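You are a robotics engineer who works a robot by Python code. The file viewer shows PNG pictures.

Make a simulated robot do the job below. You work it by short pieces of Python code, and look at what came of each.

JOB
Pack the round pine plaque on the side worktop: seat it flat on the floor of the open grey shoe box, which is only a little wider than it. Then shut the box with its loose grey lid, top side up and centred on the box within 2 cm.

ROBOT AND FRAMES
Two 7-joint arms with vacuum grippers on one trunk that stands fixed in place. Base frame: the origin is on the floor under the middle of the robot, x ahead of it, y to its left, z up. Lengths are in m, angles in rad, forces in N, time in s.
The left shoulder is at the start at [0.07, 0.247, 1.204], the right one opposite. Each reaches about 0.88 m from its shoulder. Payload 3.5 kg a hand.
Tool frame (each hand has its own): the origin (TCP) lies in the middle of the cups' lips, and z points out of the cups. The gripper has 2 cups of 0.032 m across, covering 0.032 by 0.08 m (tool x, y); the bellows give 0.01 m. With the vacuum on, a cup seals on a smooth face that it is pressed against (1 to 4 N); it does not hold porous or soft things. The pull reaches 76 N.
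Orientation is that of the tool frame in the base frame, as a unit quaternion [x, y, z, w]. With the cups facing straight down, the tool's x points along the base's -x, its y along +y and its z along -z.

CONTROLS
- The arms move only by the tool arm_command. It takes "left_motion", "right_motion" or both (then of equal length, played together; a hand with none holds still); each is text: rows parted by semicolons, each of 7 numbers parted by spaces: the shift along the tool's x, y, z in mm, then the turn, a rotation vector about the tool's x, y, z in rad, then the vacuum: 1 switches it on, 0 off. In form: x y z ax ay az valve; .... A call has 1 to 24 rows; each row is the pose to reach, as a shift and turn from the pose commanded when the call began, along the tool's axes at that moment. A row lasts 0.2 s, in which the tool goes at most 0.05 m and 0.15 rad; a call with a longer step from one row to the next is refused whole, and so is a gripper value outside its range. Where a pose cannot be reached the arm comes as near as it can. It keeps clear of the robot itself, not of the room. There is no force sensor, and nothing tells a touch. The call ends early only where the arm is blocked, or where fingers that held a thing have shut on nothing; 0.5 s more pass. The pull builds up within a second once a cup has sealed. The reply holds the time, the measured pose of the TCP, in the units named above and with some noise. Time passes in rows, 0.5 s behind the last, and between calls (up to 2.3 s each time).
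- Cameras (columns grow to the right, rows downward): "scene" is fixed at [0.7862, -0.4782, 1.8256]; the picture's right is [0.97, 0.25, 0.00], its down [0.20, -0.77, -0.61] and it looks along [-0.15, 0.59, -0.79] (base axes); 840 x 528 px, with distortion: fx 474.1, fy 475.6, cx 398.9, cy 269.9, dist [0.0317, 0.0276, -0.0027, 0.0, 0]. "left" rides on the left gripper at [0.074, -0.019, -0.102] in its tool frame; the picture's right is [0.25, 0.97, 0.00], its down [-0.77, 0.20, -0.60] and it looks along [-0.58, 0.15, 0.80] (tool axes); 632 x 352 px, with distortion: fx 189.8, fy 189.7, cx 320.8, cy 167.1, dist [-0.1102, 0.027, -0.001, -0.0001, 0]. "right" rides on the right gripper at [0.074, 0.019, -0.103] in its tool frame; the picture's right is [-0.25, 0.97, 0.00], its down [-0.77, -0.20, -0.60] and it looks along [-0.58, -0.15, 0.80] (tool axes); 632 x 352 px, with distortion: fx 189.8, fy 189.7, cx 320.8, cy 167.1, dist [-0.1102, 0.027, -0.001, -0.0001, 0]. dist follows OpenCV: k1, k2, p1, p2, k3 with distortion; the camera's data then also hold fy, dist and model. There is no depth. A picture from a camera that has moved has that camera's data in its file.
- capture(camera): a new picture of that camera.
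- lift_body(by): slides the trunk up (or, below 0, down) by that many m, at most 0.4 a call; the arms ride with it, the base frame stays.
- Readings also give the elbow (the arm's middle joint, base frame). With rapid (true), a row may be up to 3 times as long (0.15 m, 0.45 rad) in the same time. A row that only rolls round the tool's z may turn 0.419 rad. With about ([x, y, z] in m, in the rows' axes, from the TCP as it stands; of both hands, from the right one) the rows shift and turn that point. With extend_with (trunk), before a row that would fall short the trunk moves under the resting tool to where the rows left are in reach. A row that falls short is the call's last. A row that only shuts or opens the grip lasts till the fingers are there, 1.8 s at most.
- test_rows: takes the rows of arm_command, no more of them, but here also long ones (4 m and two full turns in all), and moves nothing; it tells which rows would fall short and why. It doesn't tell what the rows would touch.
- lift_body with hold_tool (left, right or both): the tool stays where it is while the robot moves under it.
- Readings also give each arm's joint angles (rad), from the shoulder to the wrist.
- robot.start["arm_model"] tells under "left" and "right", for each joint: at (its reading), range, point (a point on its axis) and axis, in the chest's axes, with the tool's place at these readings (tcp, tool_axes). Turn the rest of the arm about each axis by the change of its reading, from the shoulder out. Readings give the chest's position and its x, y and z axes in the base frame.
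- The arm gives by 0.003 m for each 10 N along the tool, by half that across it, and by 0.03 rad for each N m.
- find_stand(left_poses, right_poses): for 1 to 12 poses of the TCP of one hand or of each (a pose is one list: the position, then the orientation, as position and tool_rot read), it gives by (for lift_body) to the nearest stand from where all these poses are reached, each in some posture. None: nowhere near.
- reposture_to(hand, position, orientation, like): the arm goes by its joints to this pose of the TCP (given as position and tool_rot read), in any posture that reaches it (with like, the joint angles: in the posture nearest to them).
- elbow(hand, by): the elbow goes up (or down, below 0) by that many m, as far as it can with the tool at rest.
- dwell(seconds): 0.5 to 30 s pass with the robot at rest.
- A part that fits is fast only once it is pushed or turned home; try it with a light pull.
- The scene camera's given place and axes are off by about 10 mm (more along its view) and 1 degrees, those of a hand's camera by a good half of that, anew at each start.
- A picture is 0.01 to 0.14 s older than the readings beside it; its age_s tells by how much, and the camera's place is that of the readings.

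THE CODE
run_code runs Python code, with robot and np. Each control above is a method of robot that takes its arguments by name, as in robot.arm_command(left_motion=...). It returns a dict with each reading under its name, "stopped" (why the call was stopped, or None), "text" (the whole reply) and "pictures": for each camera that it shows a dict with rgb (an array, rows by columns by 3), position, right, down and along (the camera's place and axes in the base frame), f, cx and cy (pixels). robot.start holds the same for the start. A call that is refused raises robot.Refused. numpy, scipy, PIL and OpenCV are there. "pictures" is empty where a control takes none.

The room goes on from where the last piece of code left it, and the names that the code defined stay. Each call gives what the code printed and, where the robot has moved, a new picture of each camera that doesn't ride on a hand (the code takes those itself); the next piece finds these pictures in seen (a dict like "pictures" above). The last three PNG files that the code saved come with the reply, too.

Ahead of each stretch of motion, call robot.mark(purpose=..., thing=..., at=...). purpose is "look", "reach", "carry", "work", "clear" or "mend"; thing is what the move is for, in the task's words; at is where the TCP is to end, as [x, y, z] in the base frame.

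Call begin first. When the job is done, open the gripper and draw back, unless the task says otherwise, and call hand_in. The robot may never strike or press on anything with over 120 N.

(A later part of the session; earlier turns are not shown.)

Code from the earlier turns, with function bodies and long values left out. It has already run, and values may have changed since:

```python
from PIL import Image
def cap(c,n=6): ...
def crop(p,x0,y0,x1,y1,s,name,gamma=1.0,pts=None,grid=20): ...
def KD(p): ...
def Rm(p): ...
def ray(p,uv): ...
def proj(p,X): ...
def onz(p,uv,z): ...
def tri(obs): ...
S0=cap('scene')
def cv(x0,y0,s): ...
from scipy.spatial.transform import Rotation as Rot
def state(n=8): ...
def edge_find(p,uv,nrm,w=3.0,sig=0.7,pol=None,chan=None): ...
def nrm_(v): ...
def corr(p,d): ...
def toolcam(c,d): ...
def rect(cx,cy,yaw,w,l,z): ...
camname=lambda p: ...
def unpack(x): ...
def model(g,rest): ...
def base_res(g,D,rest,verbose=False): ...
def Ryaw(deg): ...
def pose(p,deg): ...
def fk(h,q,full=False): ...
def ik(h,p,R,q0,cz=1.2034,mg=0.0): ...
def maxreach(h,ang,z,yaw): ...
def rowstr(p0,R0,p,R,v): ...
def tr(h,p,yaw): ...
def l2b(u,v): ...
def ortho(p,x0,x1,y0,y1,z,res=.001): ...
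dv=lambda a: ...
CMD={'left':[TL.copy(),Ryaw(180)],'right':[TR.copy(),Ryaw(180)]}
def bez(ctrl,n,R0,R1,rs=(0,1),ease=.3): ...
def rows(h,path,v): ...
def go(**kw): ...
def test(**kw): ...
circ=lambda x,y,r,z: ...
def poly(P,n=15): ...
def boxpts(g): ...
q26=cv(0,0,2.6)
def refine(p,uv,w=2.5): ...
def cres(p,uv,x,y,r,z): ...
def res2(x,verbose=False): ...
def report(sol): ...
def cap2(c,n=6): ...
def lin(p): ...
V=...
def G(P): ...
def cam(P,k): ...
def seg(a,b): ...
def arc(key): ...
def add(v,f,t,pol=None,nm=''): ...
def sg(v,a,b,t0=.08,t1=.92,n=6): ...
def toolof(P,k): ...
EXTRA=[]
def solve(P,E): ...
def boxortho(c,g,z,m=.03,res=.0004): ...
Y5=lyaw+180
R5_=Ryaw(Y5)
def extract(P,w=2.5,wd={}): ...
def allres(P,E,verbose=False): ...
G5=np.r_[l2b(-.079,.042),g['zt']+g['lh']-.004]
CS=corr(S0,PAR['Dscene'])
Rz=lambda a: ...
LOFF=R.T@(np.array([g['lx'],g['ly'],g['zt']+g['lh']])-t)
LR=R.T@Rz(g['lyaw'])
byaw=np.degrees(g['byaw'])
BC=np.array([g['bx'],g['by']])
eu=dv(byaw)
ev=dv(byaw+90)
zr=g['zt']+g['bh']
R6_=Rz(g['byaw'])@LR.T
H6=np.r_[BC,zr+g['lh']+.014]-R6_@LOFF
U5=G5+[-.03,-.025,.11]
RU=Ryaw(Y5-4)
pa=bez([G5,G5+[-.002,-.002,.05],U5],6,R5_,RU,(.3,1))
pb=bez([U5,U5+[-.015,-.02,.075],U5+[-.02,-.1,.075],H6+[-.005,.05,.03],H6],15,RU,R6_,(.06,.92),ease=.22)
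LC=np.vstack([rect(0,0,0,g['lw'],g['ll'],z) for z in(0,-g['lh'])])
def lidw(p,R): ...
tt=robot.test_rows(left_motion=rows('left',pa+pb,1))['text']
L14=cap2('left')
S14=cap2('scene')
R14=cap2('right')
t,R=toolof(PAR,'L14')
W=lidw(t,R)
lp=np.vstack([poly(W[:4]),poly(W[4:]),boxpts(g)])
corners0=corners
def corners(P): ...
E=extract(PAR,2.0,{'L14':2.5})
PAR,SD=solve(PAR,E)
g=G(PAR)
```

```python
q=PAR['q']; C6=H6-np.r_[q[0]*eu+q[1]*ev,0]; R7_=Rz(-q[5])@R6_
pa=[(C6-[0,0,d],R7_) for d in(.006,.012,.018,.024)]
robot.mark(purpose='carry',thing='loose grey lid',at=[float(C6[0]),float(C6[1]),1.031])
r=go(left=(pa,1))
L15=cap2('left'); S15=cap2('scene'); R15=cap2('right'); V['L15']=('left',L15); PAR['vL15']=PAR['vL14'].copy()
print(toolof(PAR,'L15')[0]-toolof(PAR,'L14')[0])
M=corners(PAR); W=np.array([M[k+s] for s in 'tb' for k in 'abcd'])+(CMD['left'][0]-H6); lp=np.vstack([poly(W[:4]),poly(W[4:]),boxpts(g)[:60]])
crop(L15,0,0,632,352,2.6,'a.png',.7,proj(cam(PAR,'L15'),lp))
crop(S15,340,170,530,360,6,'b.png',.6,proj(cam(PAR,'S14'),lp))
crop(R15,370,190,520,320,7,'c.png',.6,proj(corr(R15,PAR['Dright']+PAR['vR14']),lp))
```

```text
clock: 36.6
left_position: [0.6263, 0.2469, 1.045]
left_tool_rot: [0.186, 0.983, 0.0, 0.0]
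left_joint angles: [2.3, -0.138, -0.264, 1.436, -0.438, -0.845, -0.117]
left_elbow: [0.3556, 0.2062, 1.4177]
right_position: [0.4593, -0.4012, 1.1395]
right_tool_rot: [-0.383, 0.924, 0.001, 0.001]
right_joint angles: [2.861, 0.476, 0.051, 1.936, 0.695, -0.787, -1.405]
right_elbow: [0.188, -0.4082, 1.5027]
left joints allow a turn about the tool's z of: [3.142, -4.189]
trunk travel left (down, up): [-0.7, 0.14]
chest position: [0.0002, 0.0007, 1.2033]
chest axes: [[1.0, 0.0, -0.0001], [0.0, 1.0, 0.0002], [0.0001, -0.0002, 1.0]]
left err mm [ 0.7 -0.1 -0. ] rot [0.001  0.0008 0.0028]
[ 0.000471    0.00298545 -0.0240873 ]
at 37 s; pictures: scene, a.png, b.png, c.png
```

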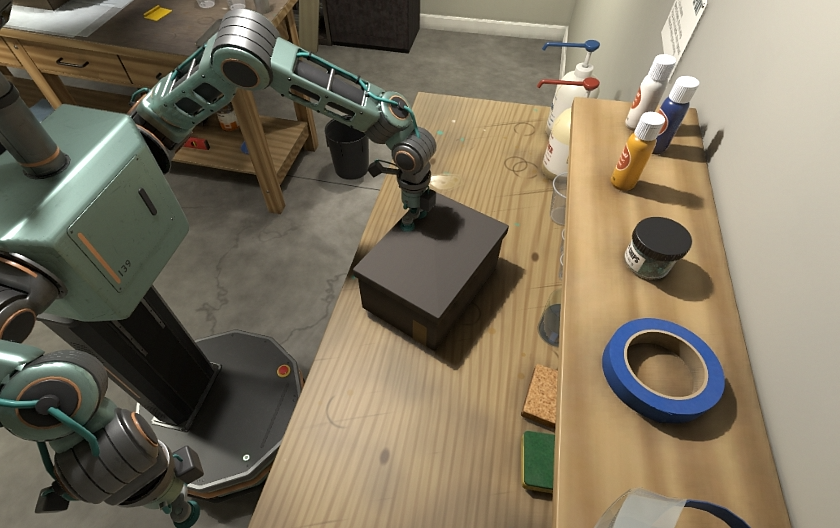

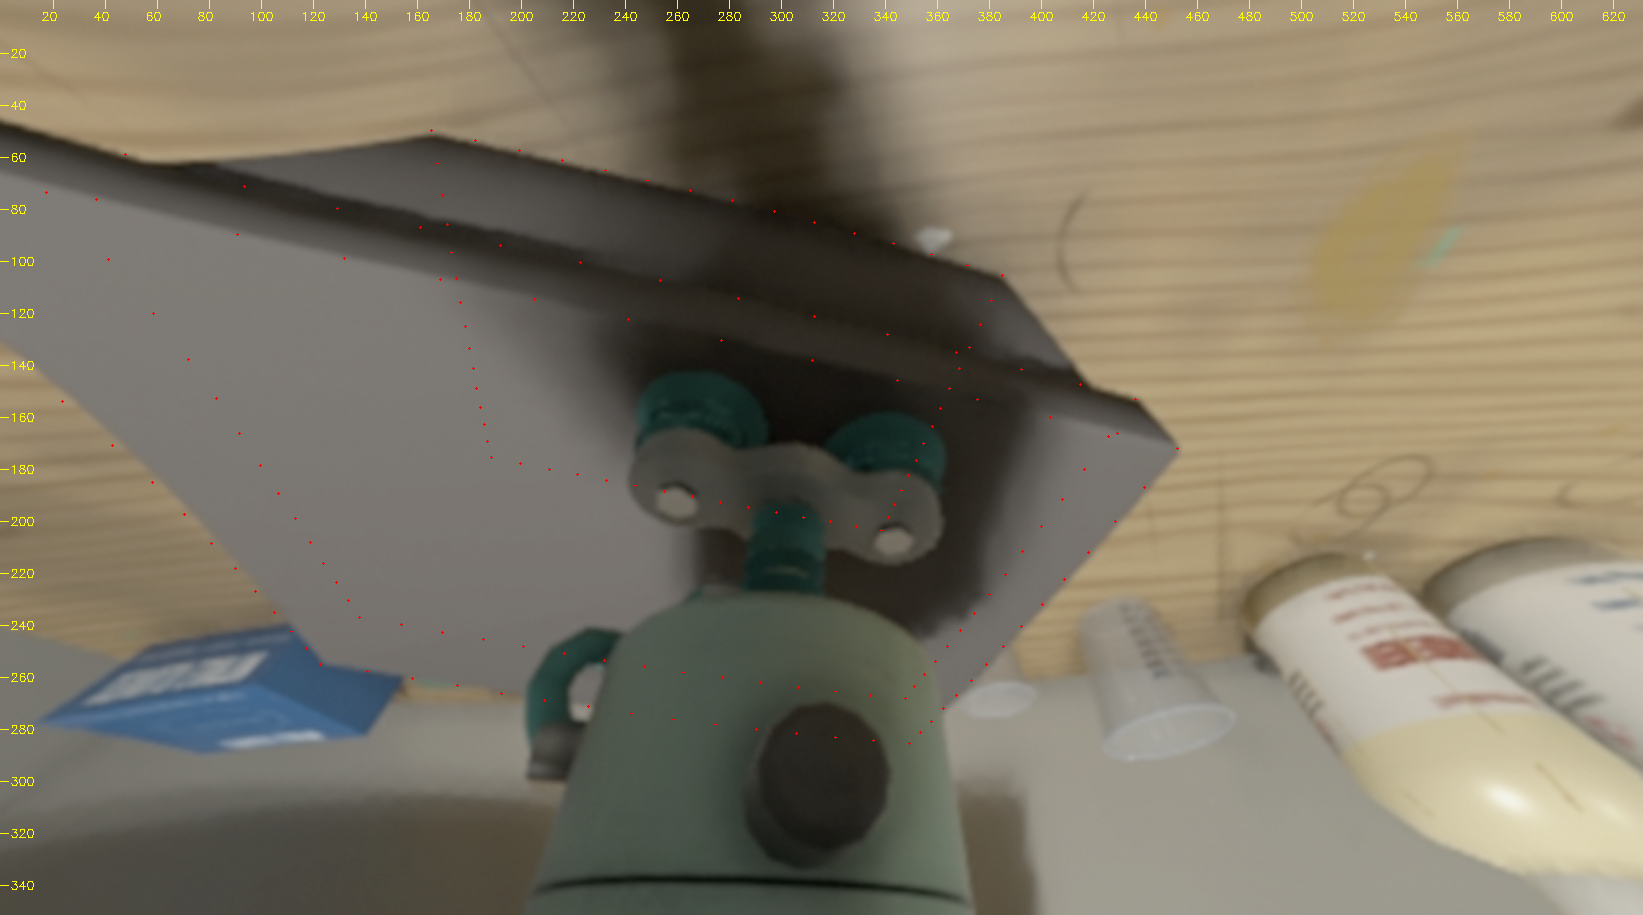

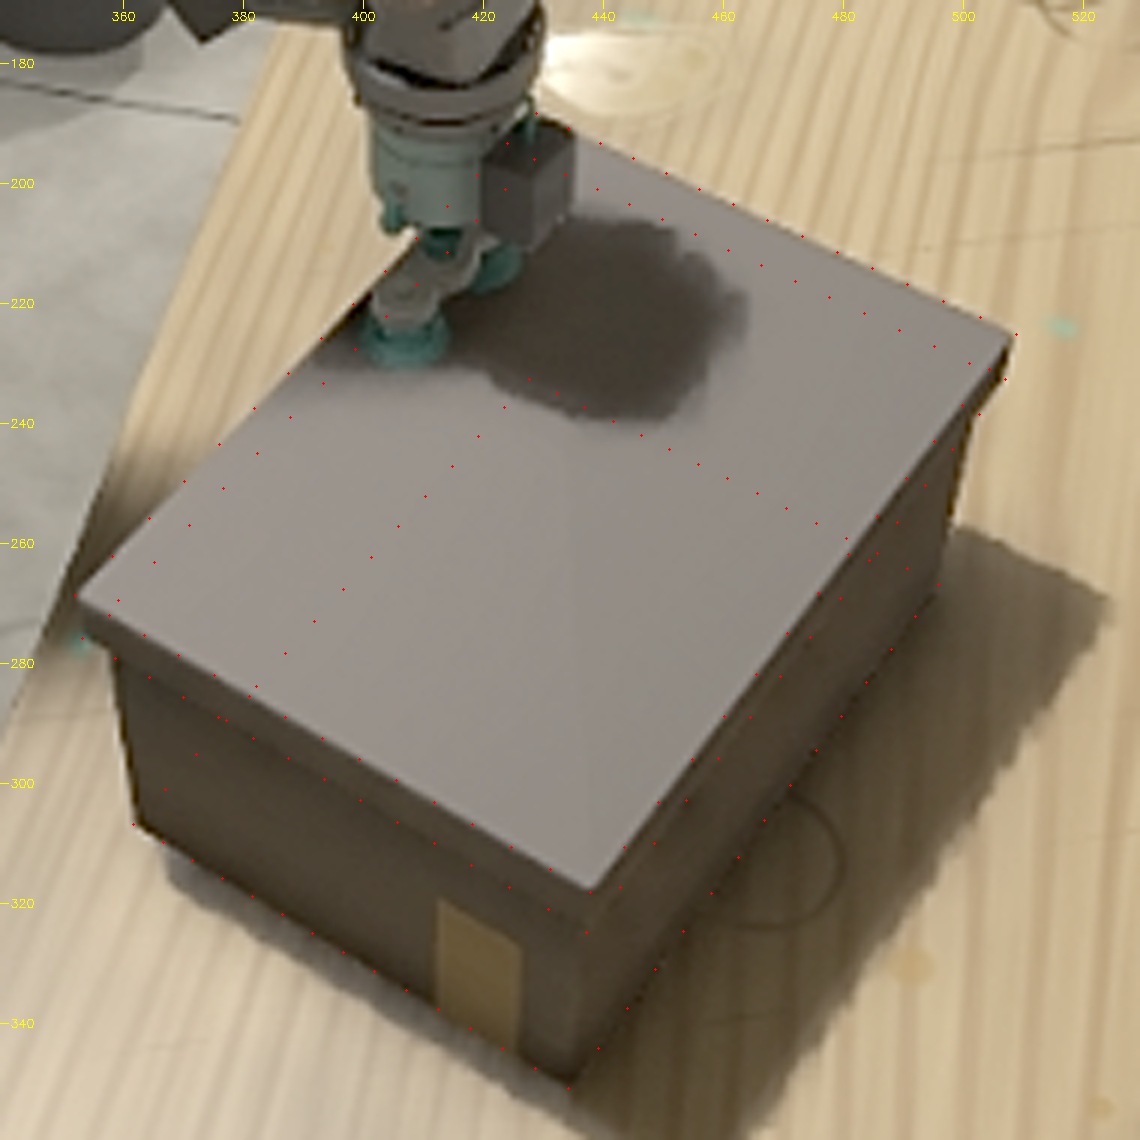

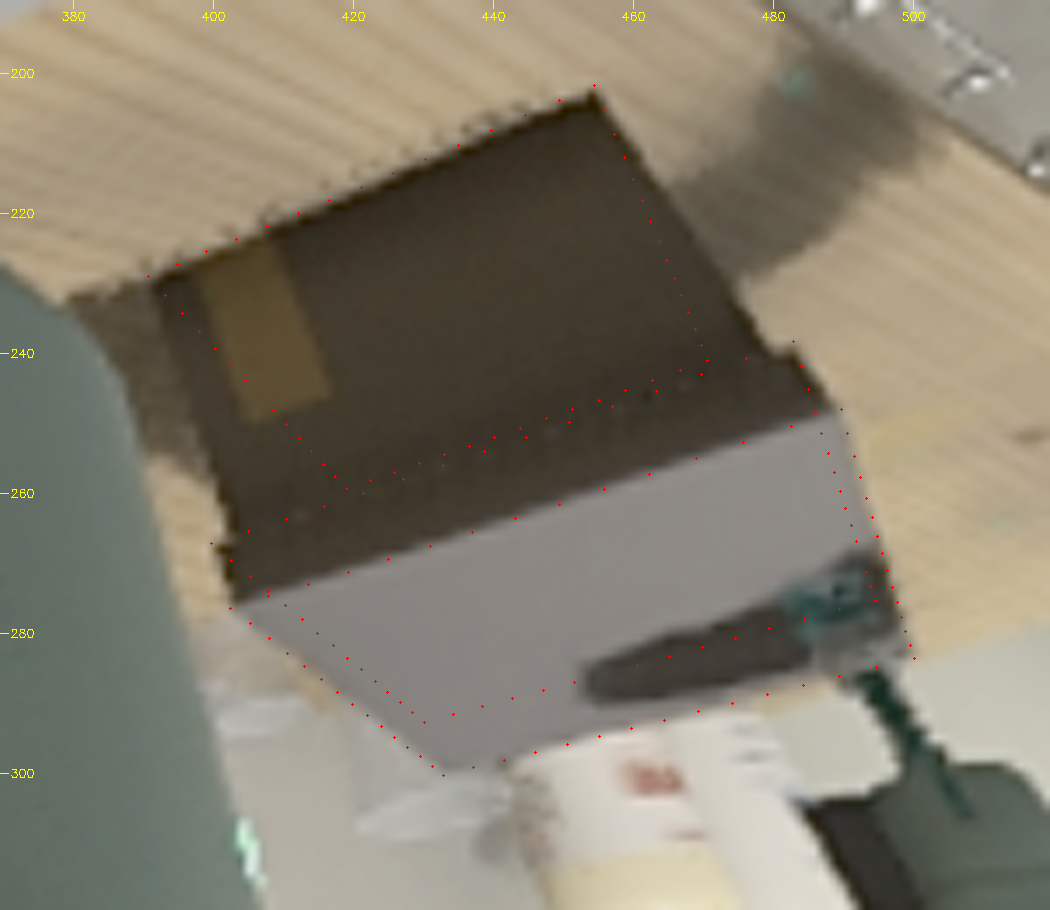

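```python
G6=np.r_[C6[:2],1.029]
pa=[(np.r_[C6[:2],z],R7_) for z in(1.039,1.033,1.029)]
robot.mark(purpose='carry',thing='loose grey lid',at=[float(v) for v in G6])
r=go(left=(pa,1))
L16=cap2('left'); S16=cap2('scene'); R16=cap2('right'); V['L16']=('left',L16); PAR['vL16']=PAR['vL14'].copy()
print(toolof(PAR,'L16')[0]-toolof(PAR,'L14')[0])
PAR['q2']=np.array([0,0,.003-g['lh'],0,0,0.]); M=corners(PAR); W=np.array([M[k+s+'2'] for s in 'tb' for k in 'abcd']); lp=np.vstack([poly(W[:4]),poly(W[4:]),boxpts(g)[:60]])
crop(L16,0,0,632,352,2.6,'a.png',.7,proj(cam(PAR,'L16'),lp))
crop(S16,340,170,530,360,6,'b.png',.6,proj(cam(PAR,'S14'),lp))
crop(R16,370,190,520,320,7,'c.png',.6,proj(corr(R16,PAR['Dright']+PAR['vR14']),lp))
```

```text
clock: 37.5
left_position: [0.6246, 0.2485, 1.0328]
left_tool_rot: [0.186, 0.983, 0.0, 0.001]
left_joint angles: [2.278, -0.138, -0.265, 1.438, -0.433, -0.819, -0.122]
left_elbow: [0.3599, 0.2042, 1.41]
right_position: [0.459, -0.3997, 1.1398]
right_tool_rot: [-0.383, 0.924, 0.001, 0.001]
right_joint angles: [2.861, 0.476, 0.051, 1.936, 0.695, -0.787, -1.405]
right_elbow: [0.188, -0.4082, 1.5027]
left joints allow a turn about the tool's z of: [2.967, -4.189]
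trunk travel left (down, up): [-0.7, 0.14]
chest position: [-0.0006, 0.0002, 1.2045]
chest axes: [[1.0, 0.0001, 0.0009], [-0.0001, 1.0, 0.0004], [-0.0009, -0.0004, 1.0]]
left err mm [-1.   1.5  3.8] rot [ 0.0007 -0.0011  0.0028]
[-0.00066428  0.00317883 -0.03575517]
at 38 s; pictures: scene, a.png, b.png, c.png
```

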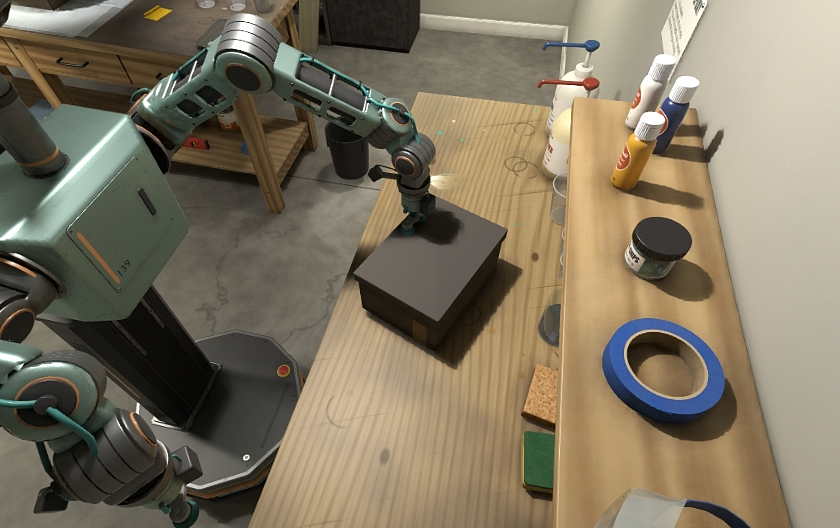

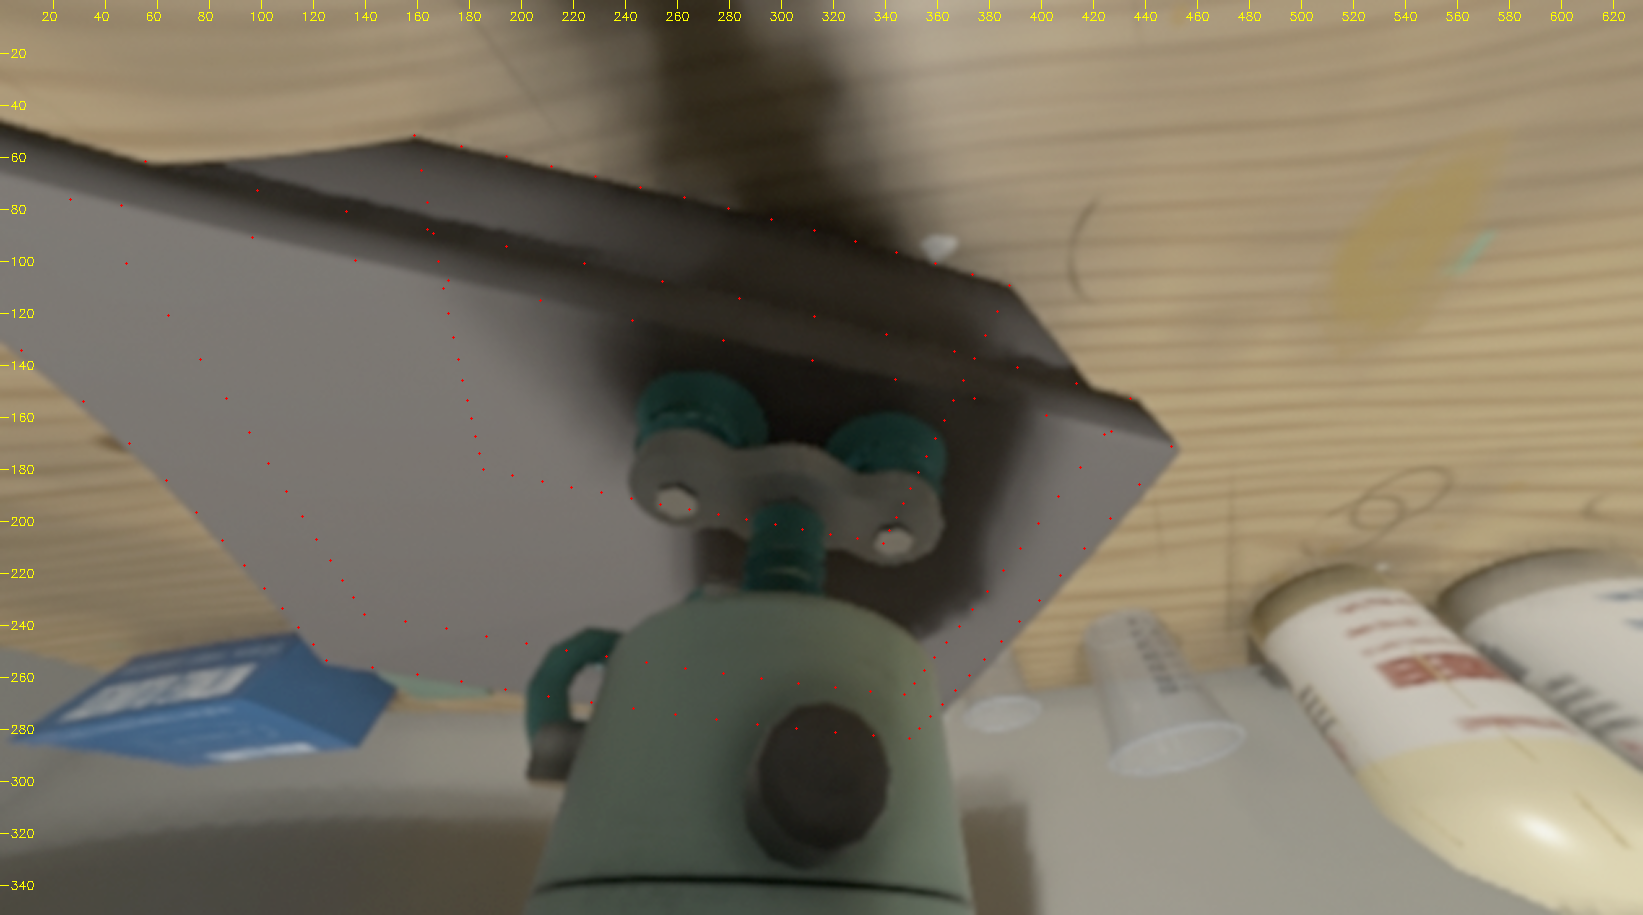

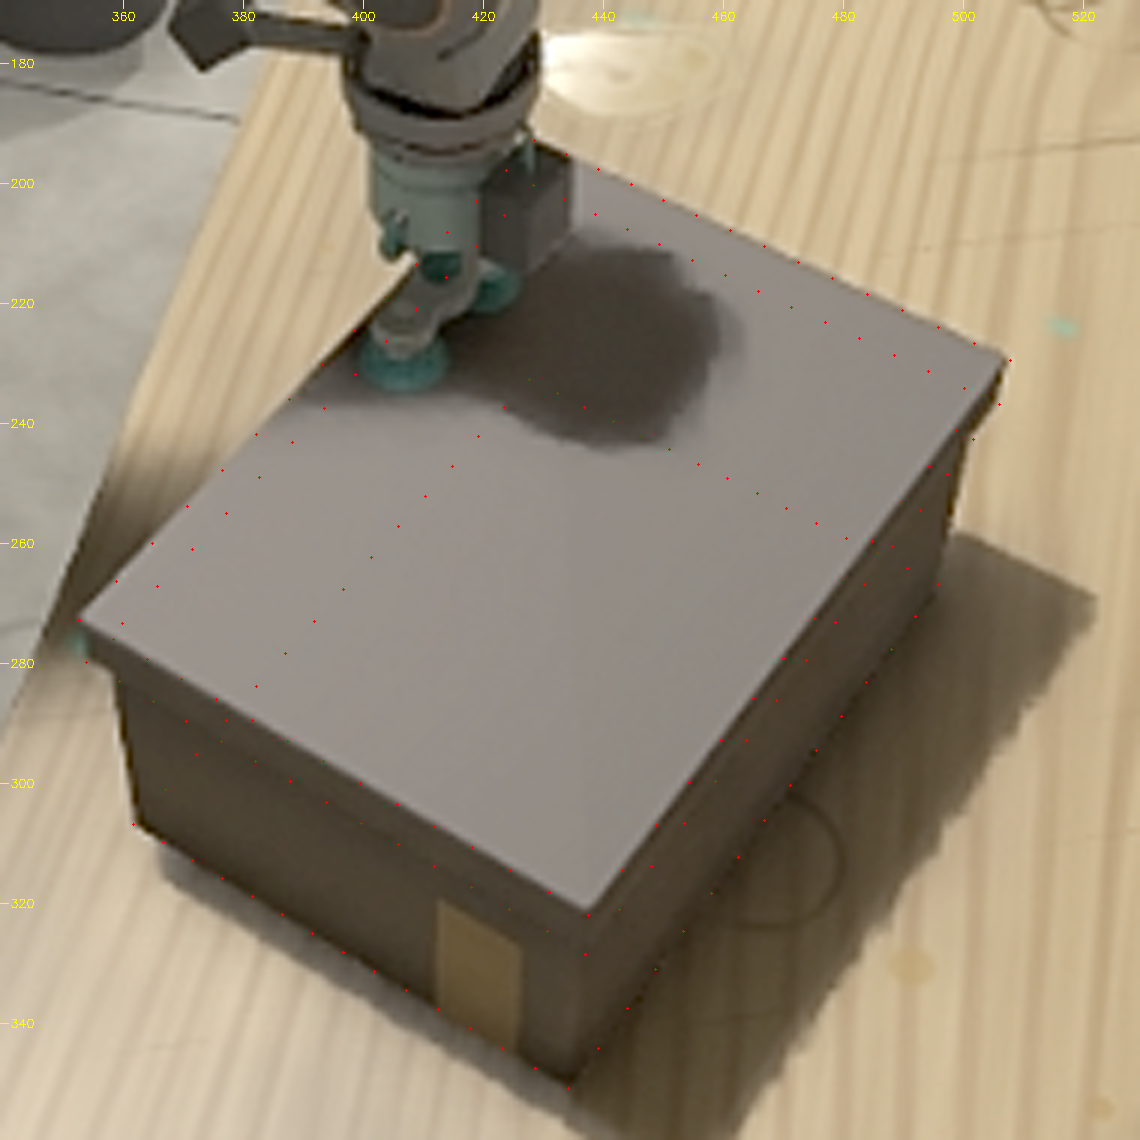

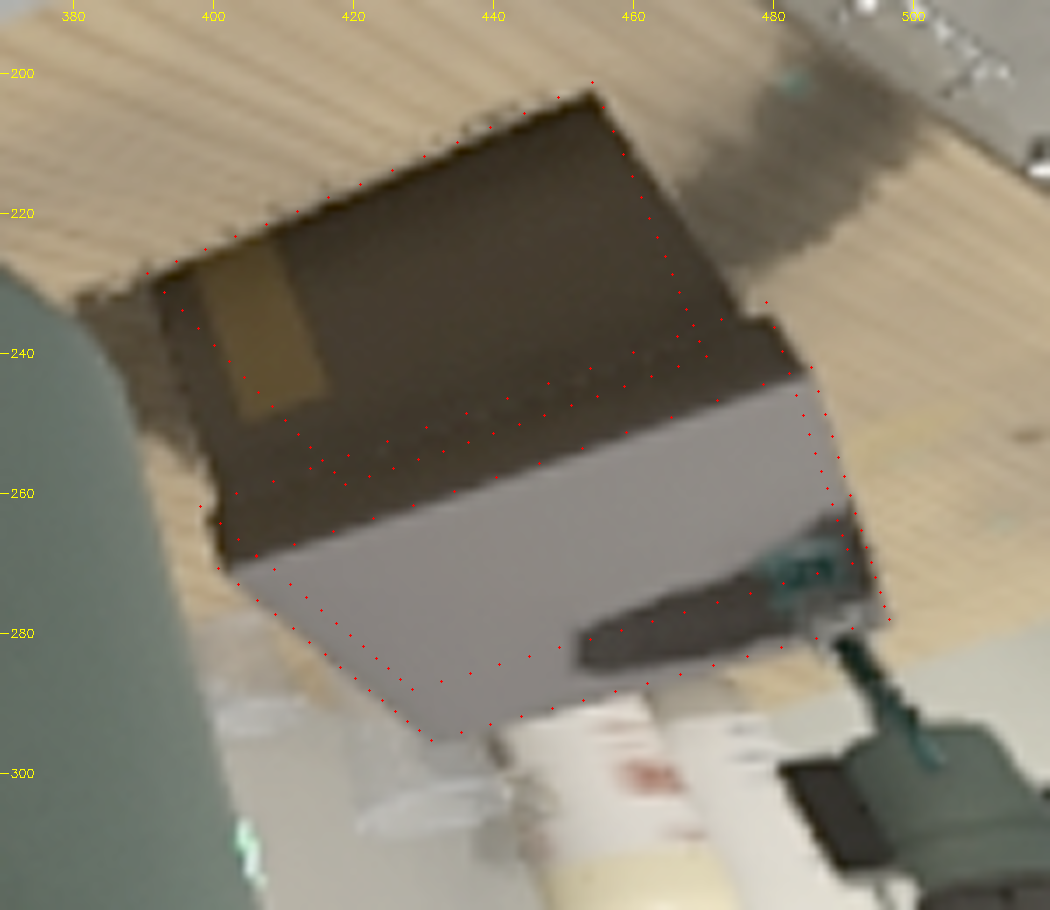

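```python
END=np.array([.53,.31,1.2])
pa=[(G6+[0,0,z],R7_) for z in(.002,.003,.004)]+bez([G6+[0,0,.004],G6+[0,0,.1],END],8,R7_,R7_)
test(left=(pa,0))
robot.mark(purpose='clear',thing='loose grey lid',at=[float(v) for v in END])
r=go(left=(pa,0))
L17=cap2('left'); S17=cap2('scene'); R17=cap2('right')
V['L17']=('left',L17); PAR['vL17']=np.zeros(6); V['S17']=('scene',S17); V['R17']=('right',R17); PAR['vR17']=PAR['vR14'].copy()
for a,b,t0,t1,n in[('at2','bt2',.05,.95,8),('bt2','ct2',.05,.85,8),('ct2','dt2',.05,.95,8),('at2','dt2',.3,.95,6)]: sg('S17',a,b,t0,t1,n)
for a,b,t0,t1,n in[('at2','bt2',.05,.95,6),('at2','dt2',.05,.9,5),('bt2','ct2',.1,.9,5),('ct2','dt2',.1,.9,5),('Ab','At',.1,.7,5)]: sg('R17',a,b,t0,t1,n)
for a,b,t0,t1,n in[('at2','bt2',.05,.9,8),('dt2','ct2',.03,.2,3),('Ab','Db',.05,.45,4),('Ab','At',.1,.6,4)]: sg('L17',a,b,t0,t1,n)
E=extract(PAR,2.0); PAR,SD=solve(PAR,E); g=G(PAR)
print('lid on box: offset mm',(PAR['q2'][:2]*1e3).round(1),'top over rim mm',round((PAR['q2'][2]+g['lh'])*1e3,1),'tilt/yaw deg',np.degrees(PAR['q2'][3:]).round(2))
M=corners(PAR); W=np.array([M[k+s+'2'] for s in 'tb' for k in 'abcd'])
crop(L17,0,0,632,352,2,'a.png',.7,proj(cam(PAR,'L17'),poly(W[:4])))
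crop(S17,340,170,530,360,5,'b.png',.6)
Image.fromarray(np.clip(np.abs(S17['rgb'].astype(float)-S0['rgb'])*4,0,255).astype(np.uint8)).save('c.png')
```

```text
every row is in reach
clock: 40.2
left_position: [0.5293, 0.31, 1.2009]
left_tool_rot: [0.186, 0.983, 0.0, 0.001]
left_joint angles: [2.71, -0.126, -0.426, 1.688, -0.567, -1.026, -0.223]
left_elbow: [0.2413, 0.2132, 1.5127]
right_position: [0.4594, -0.4004, 1.1385]
right_tool_rot: [-0.383, 0.924, 0.001, 0.001]
right_joint angles: [2.861, 0.476, 0.051, 1.936, 0.695, -0.789, -1.405]
right_elbow: [0.188, -0.4082, 1.5027]
left joints allow a turn about the tool's z of: [2.094, -4.014]
trunk travel left (down, up): [-0.7, 0.14]
chest position: [0.0011, -0.0002, 1.2039]
chest axes: [[1.0, 0.0, -0.0002], [0.0, 1.0, 0.0001], [0.0002, -0.0001, 1.0]]
left err mm [-0.7  0.   0.9] rot [ 0.0007 -0.0011  0.0028]
lid on box: offset mm [-0.9  0.4] top over rim mm 4.8 tilt/yaw deg [ 0.15 -0.08  0.08]
at 40 s; pictures: scene, a.png, b.png, c.png
```

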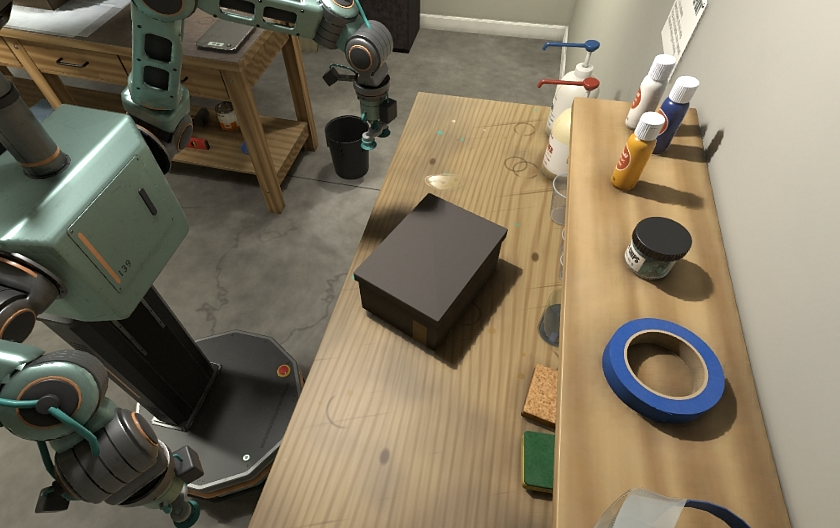

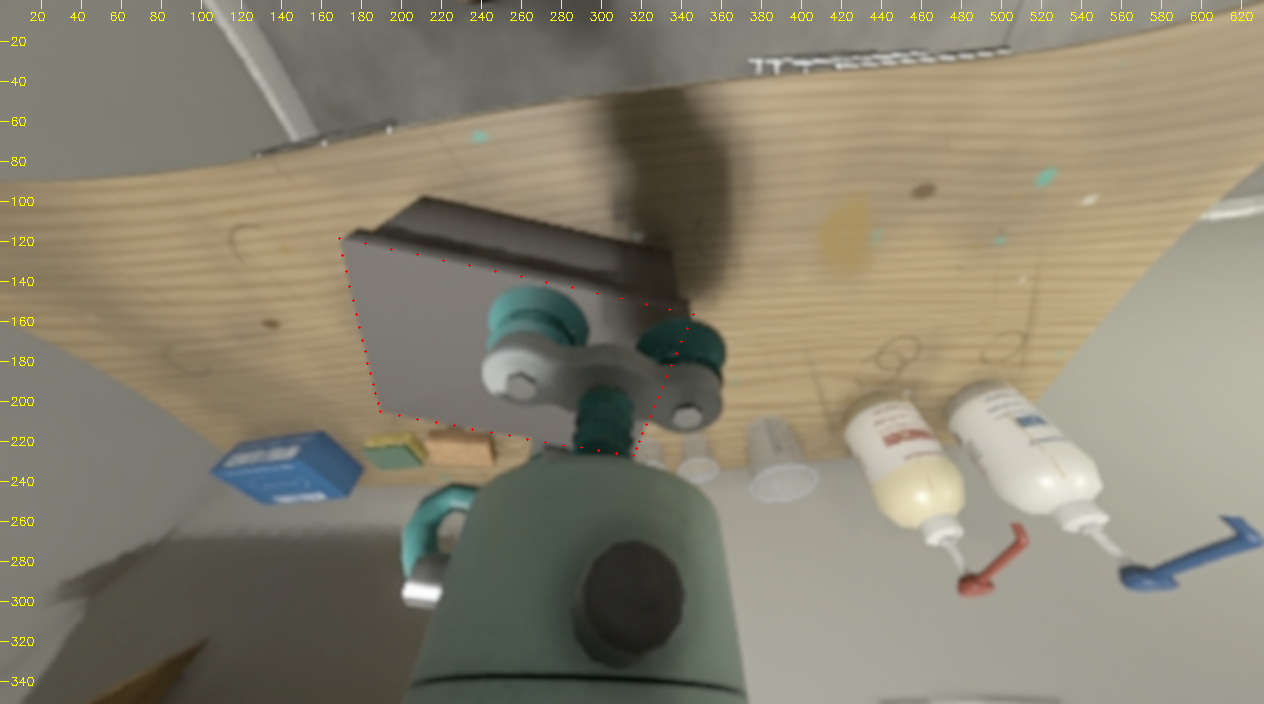

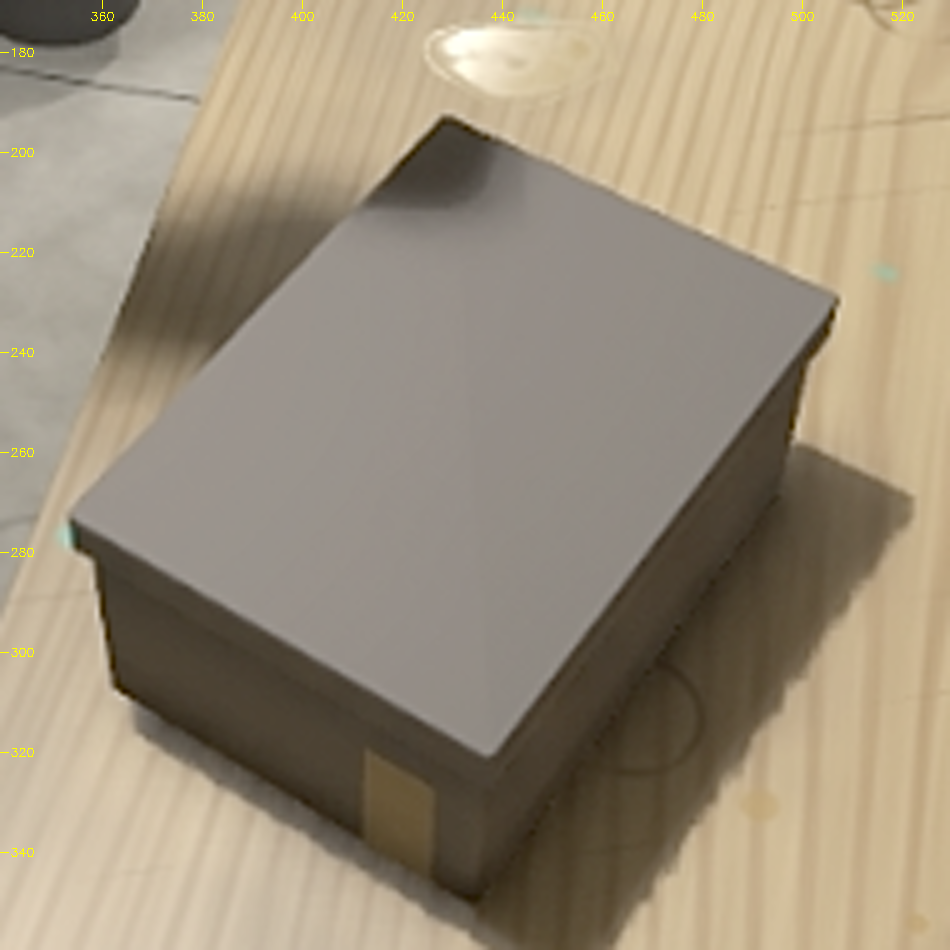

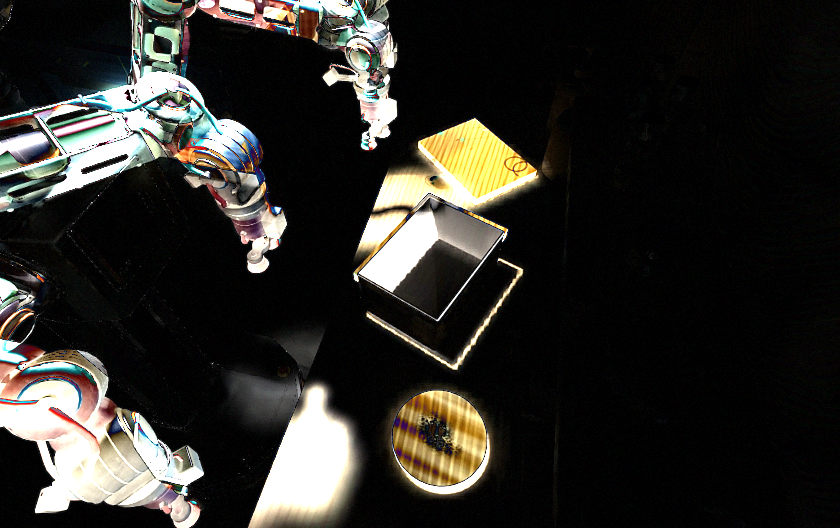

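Request:
hand_in()

```text
Handed in.
```

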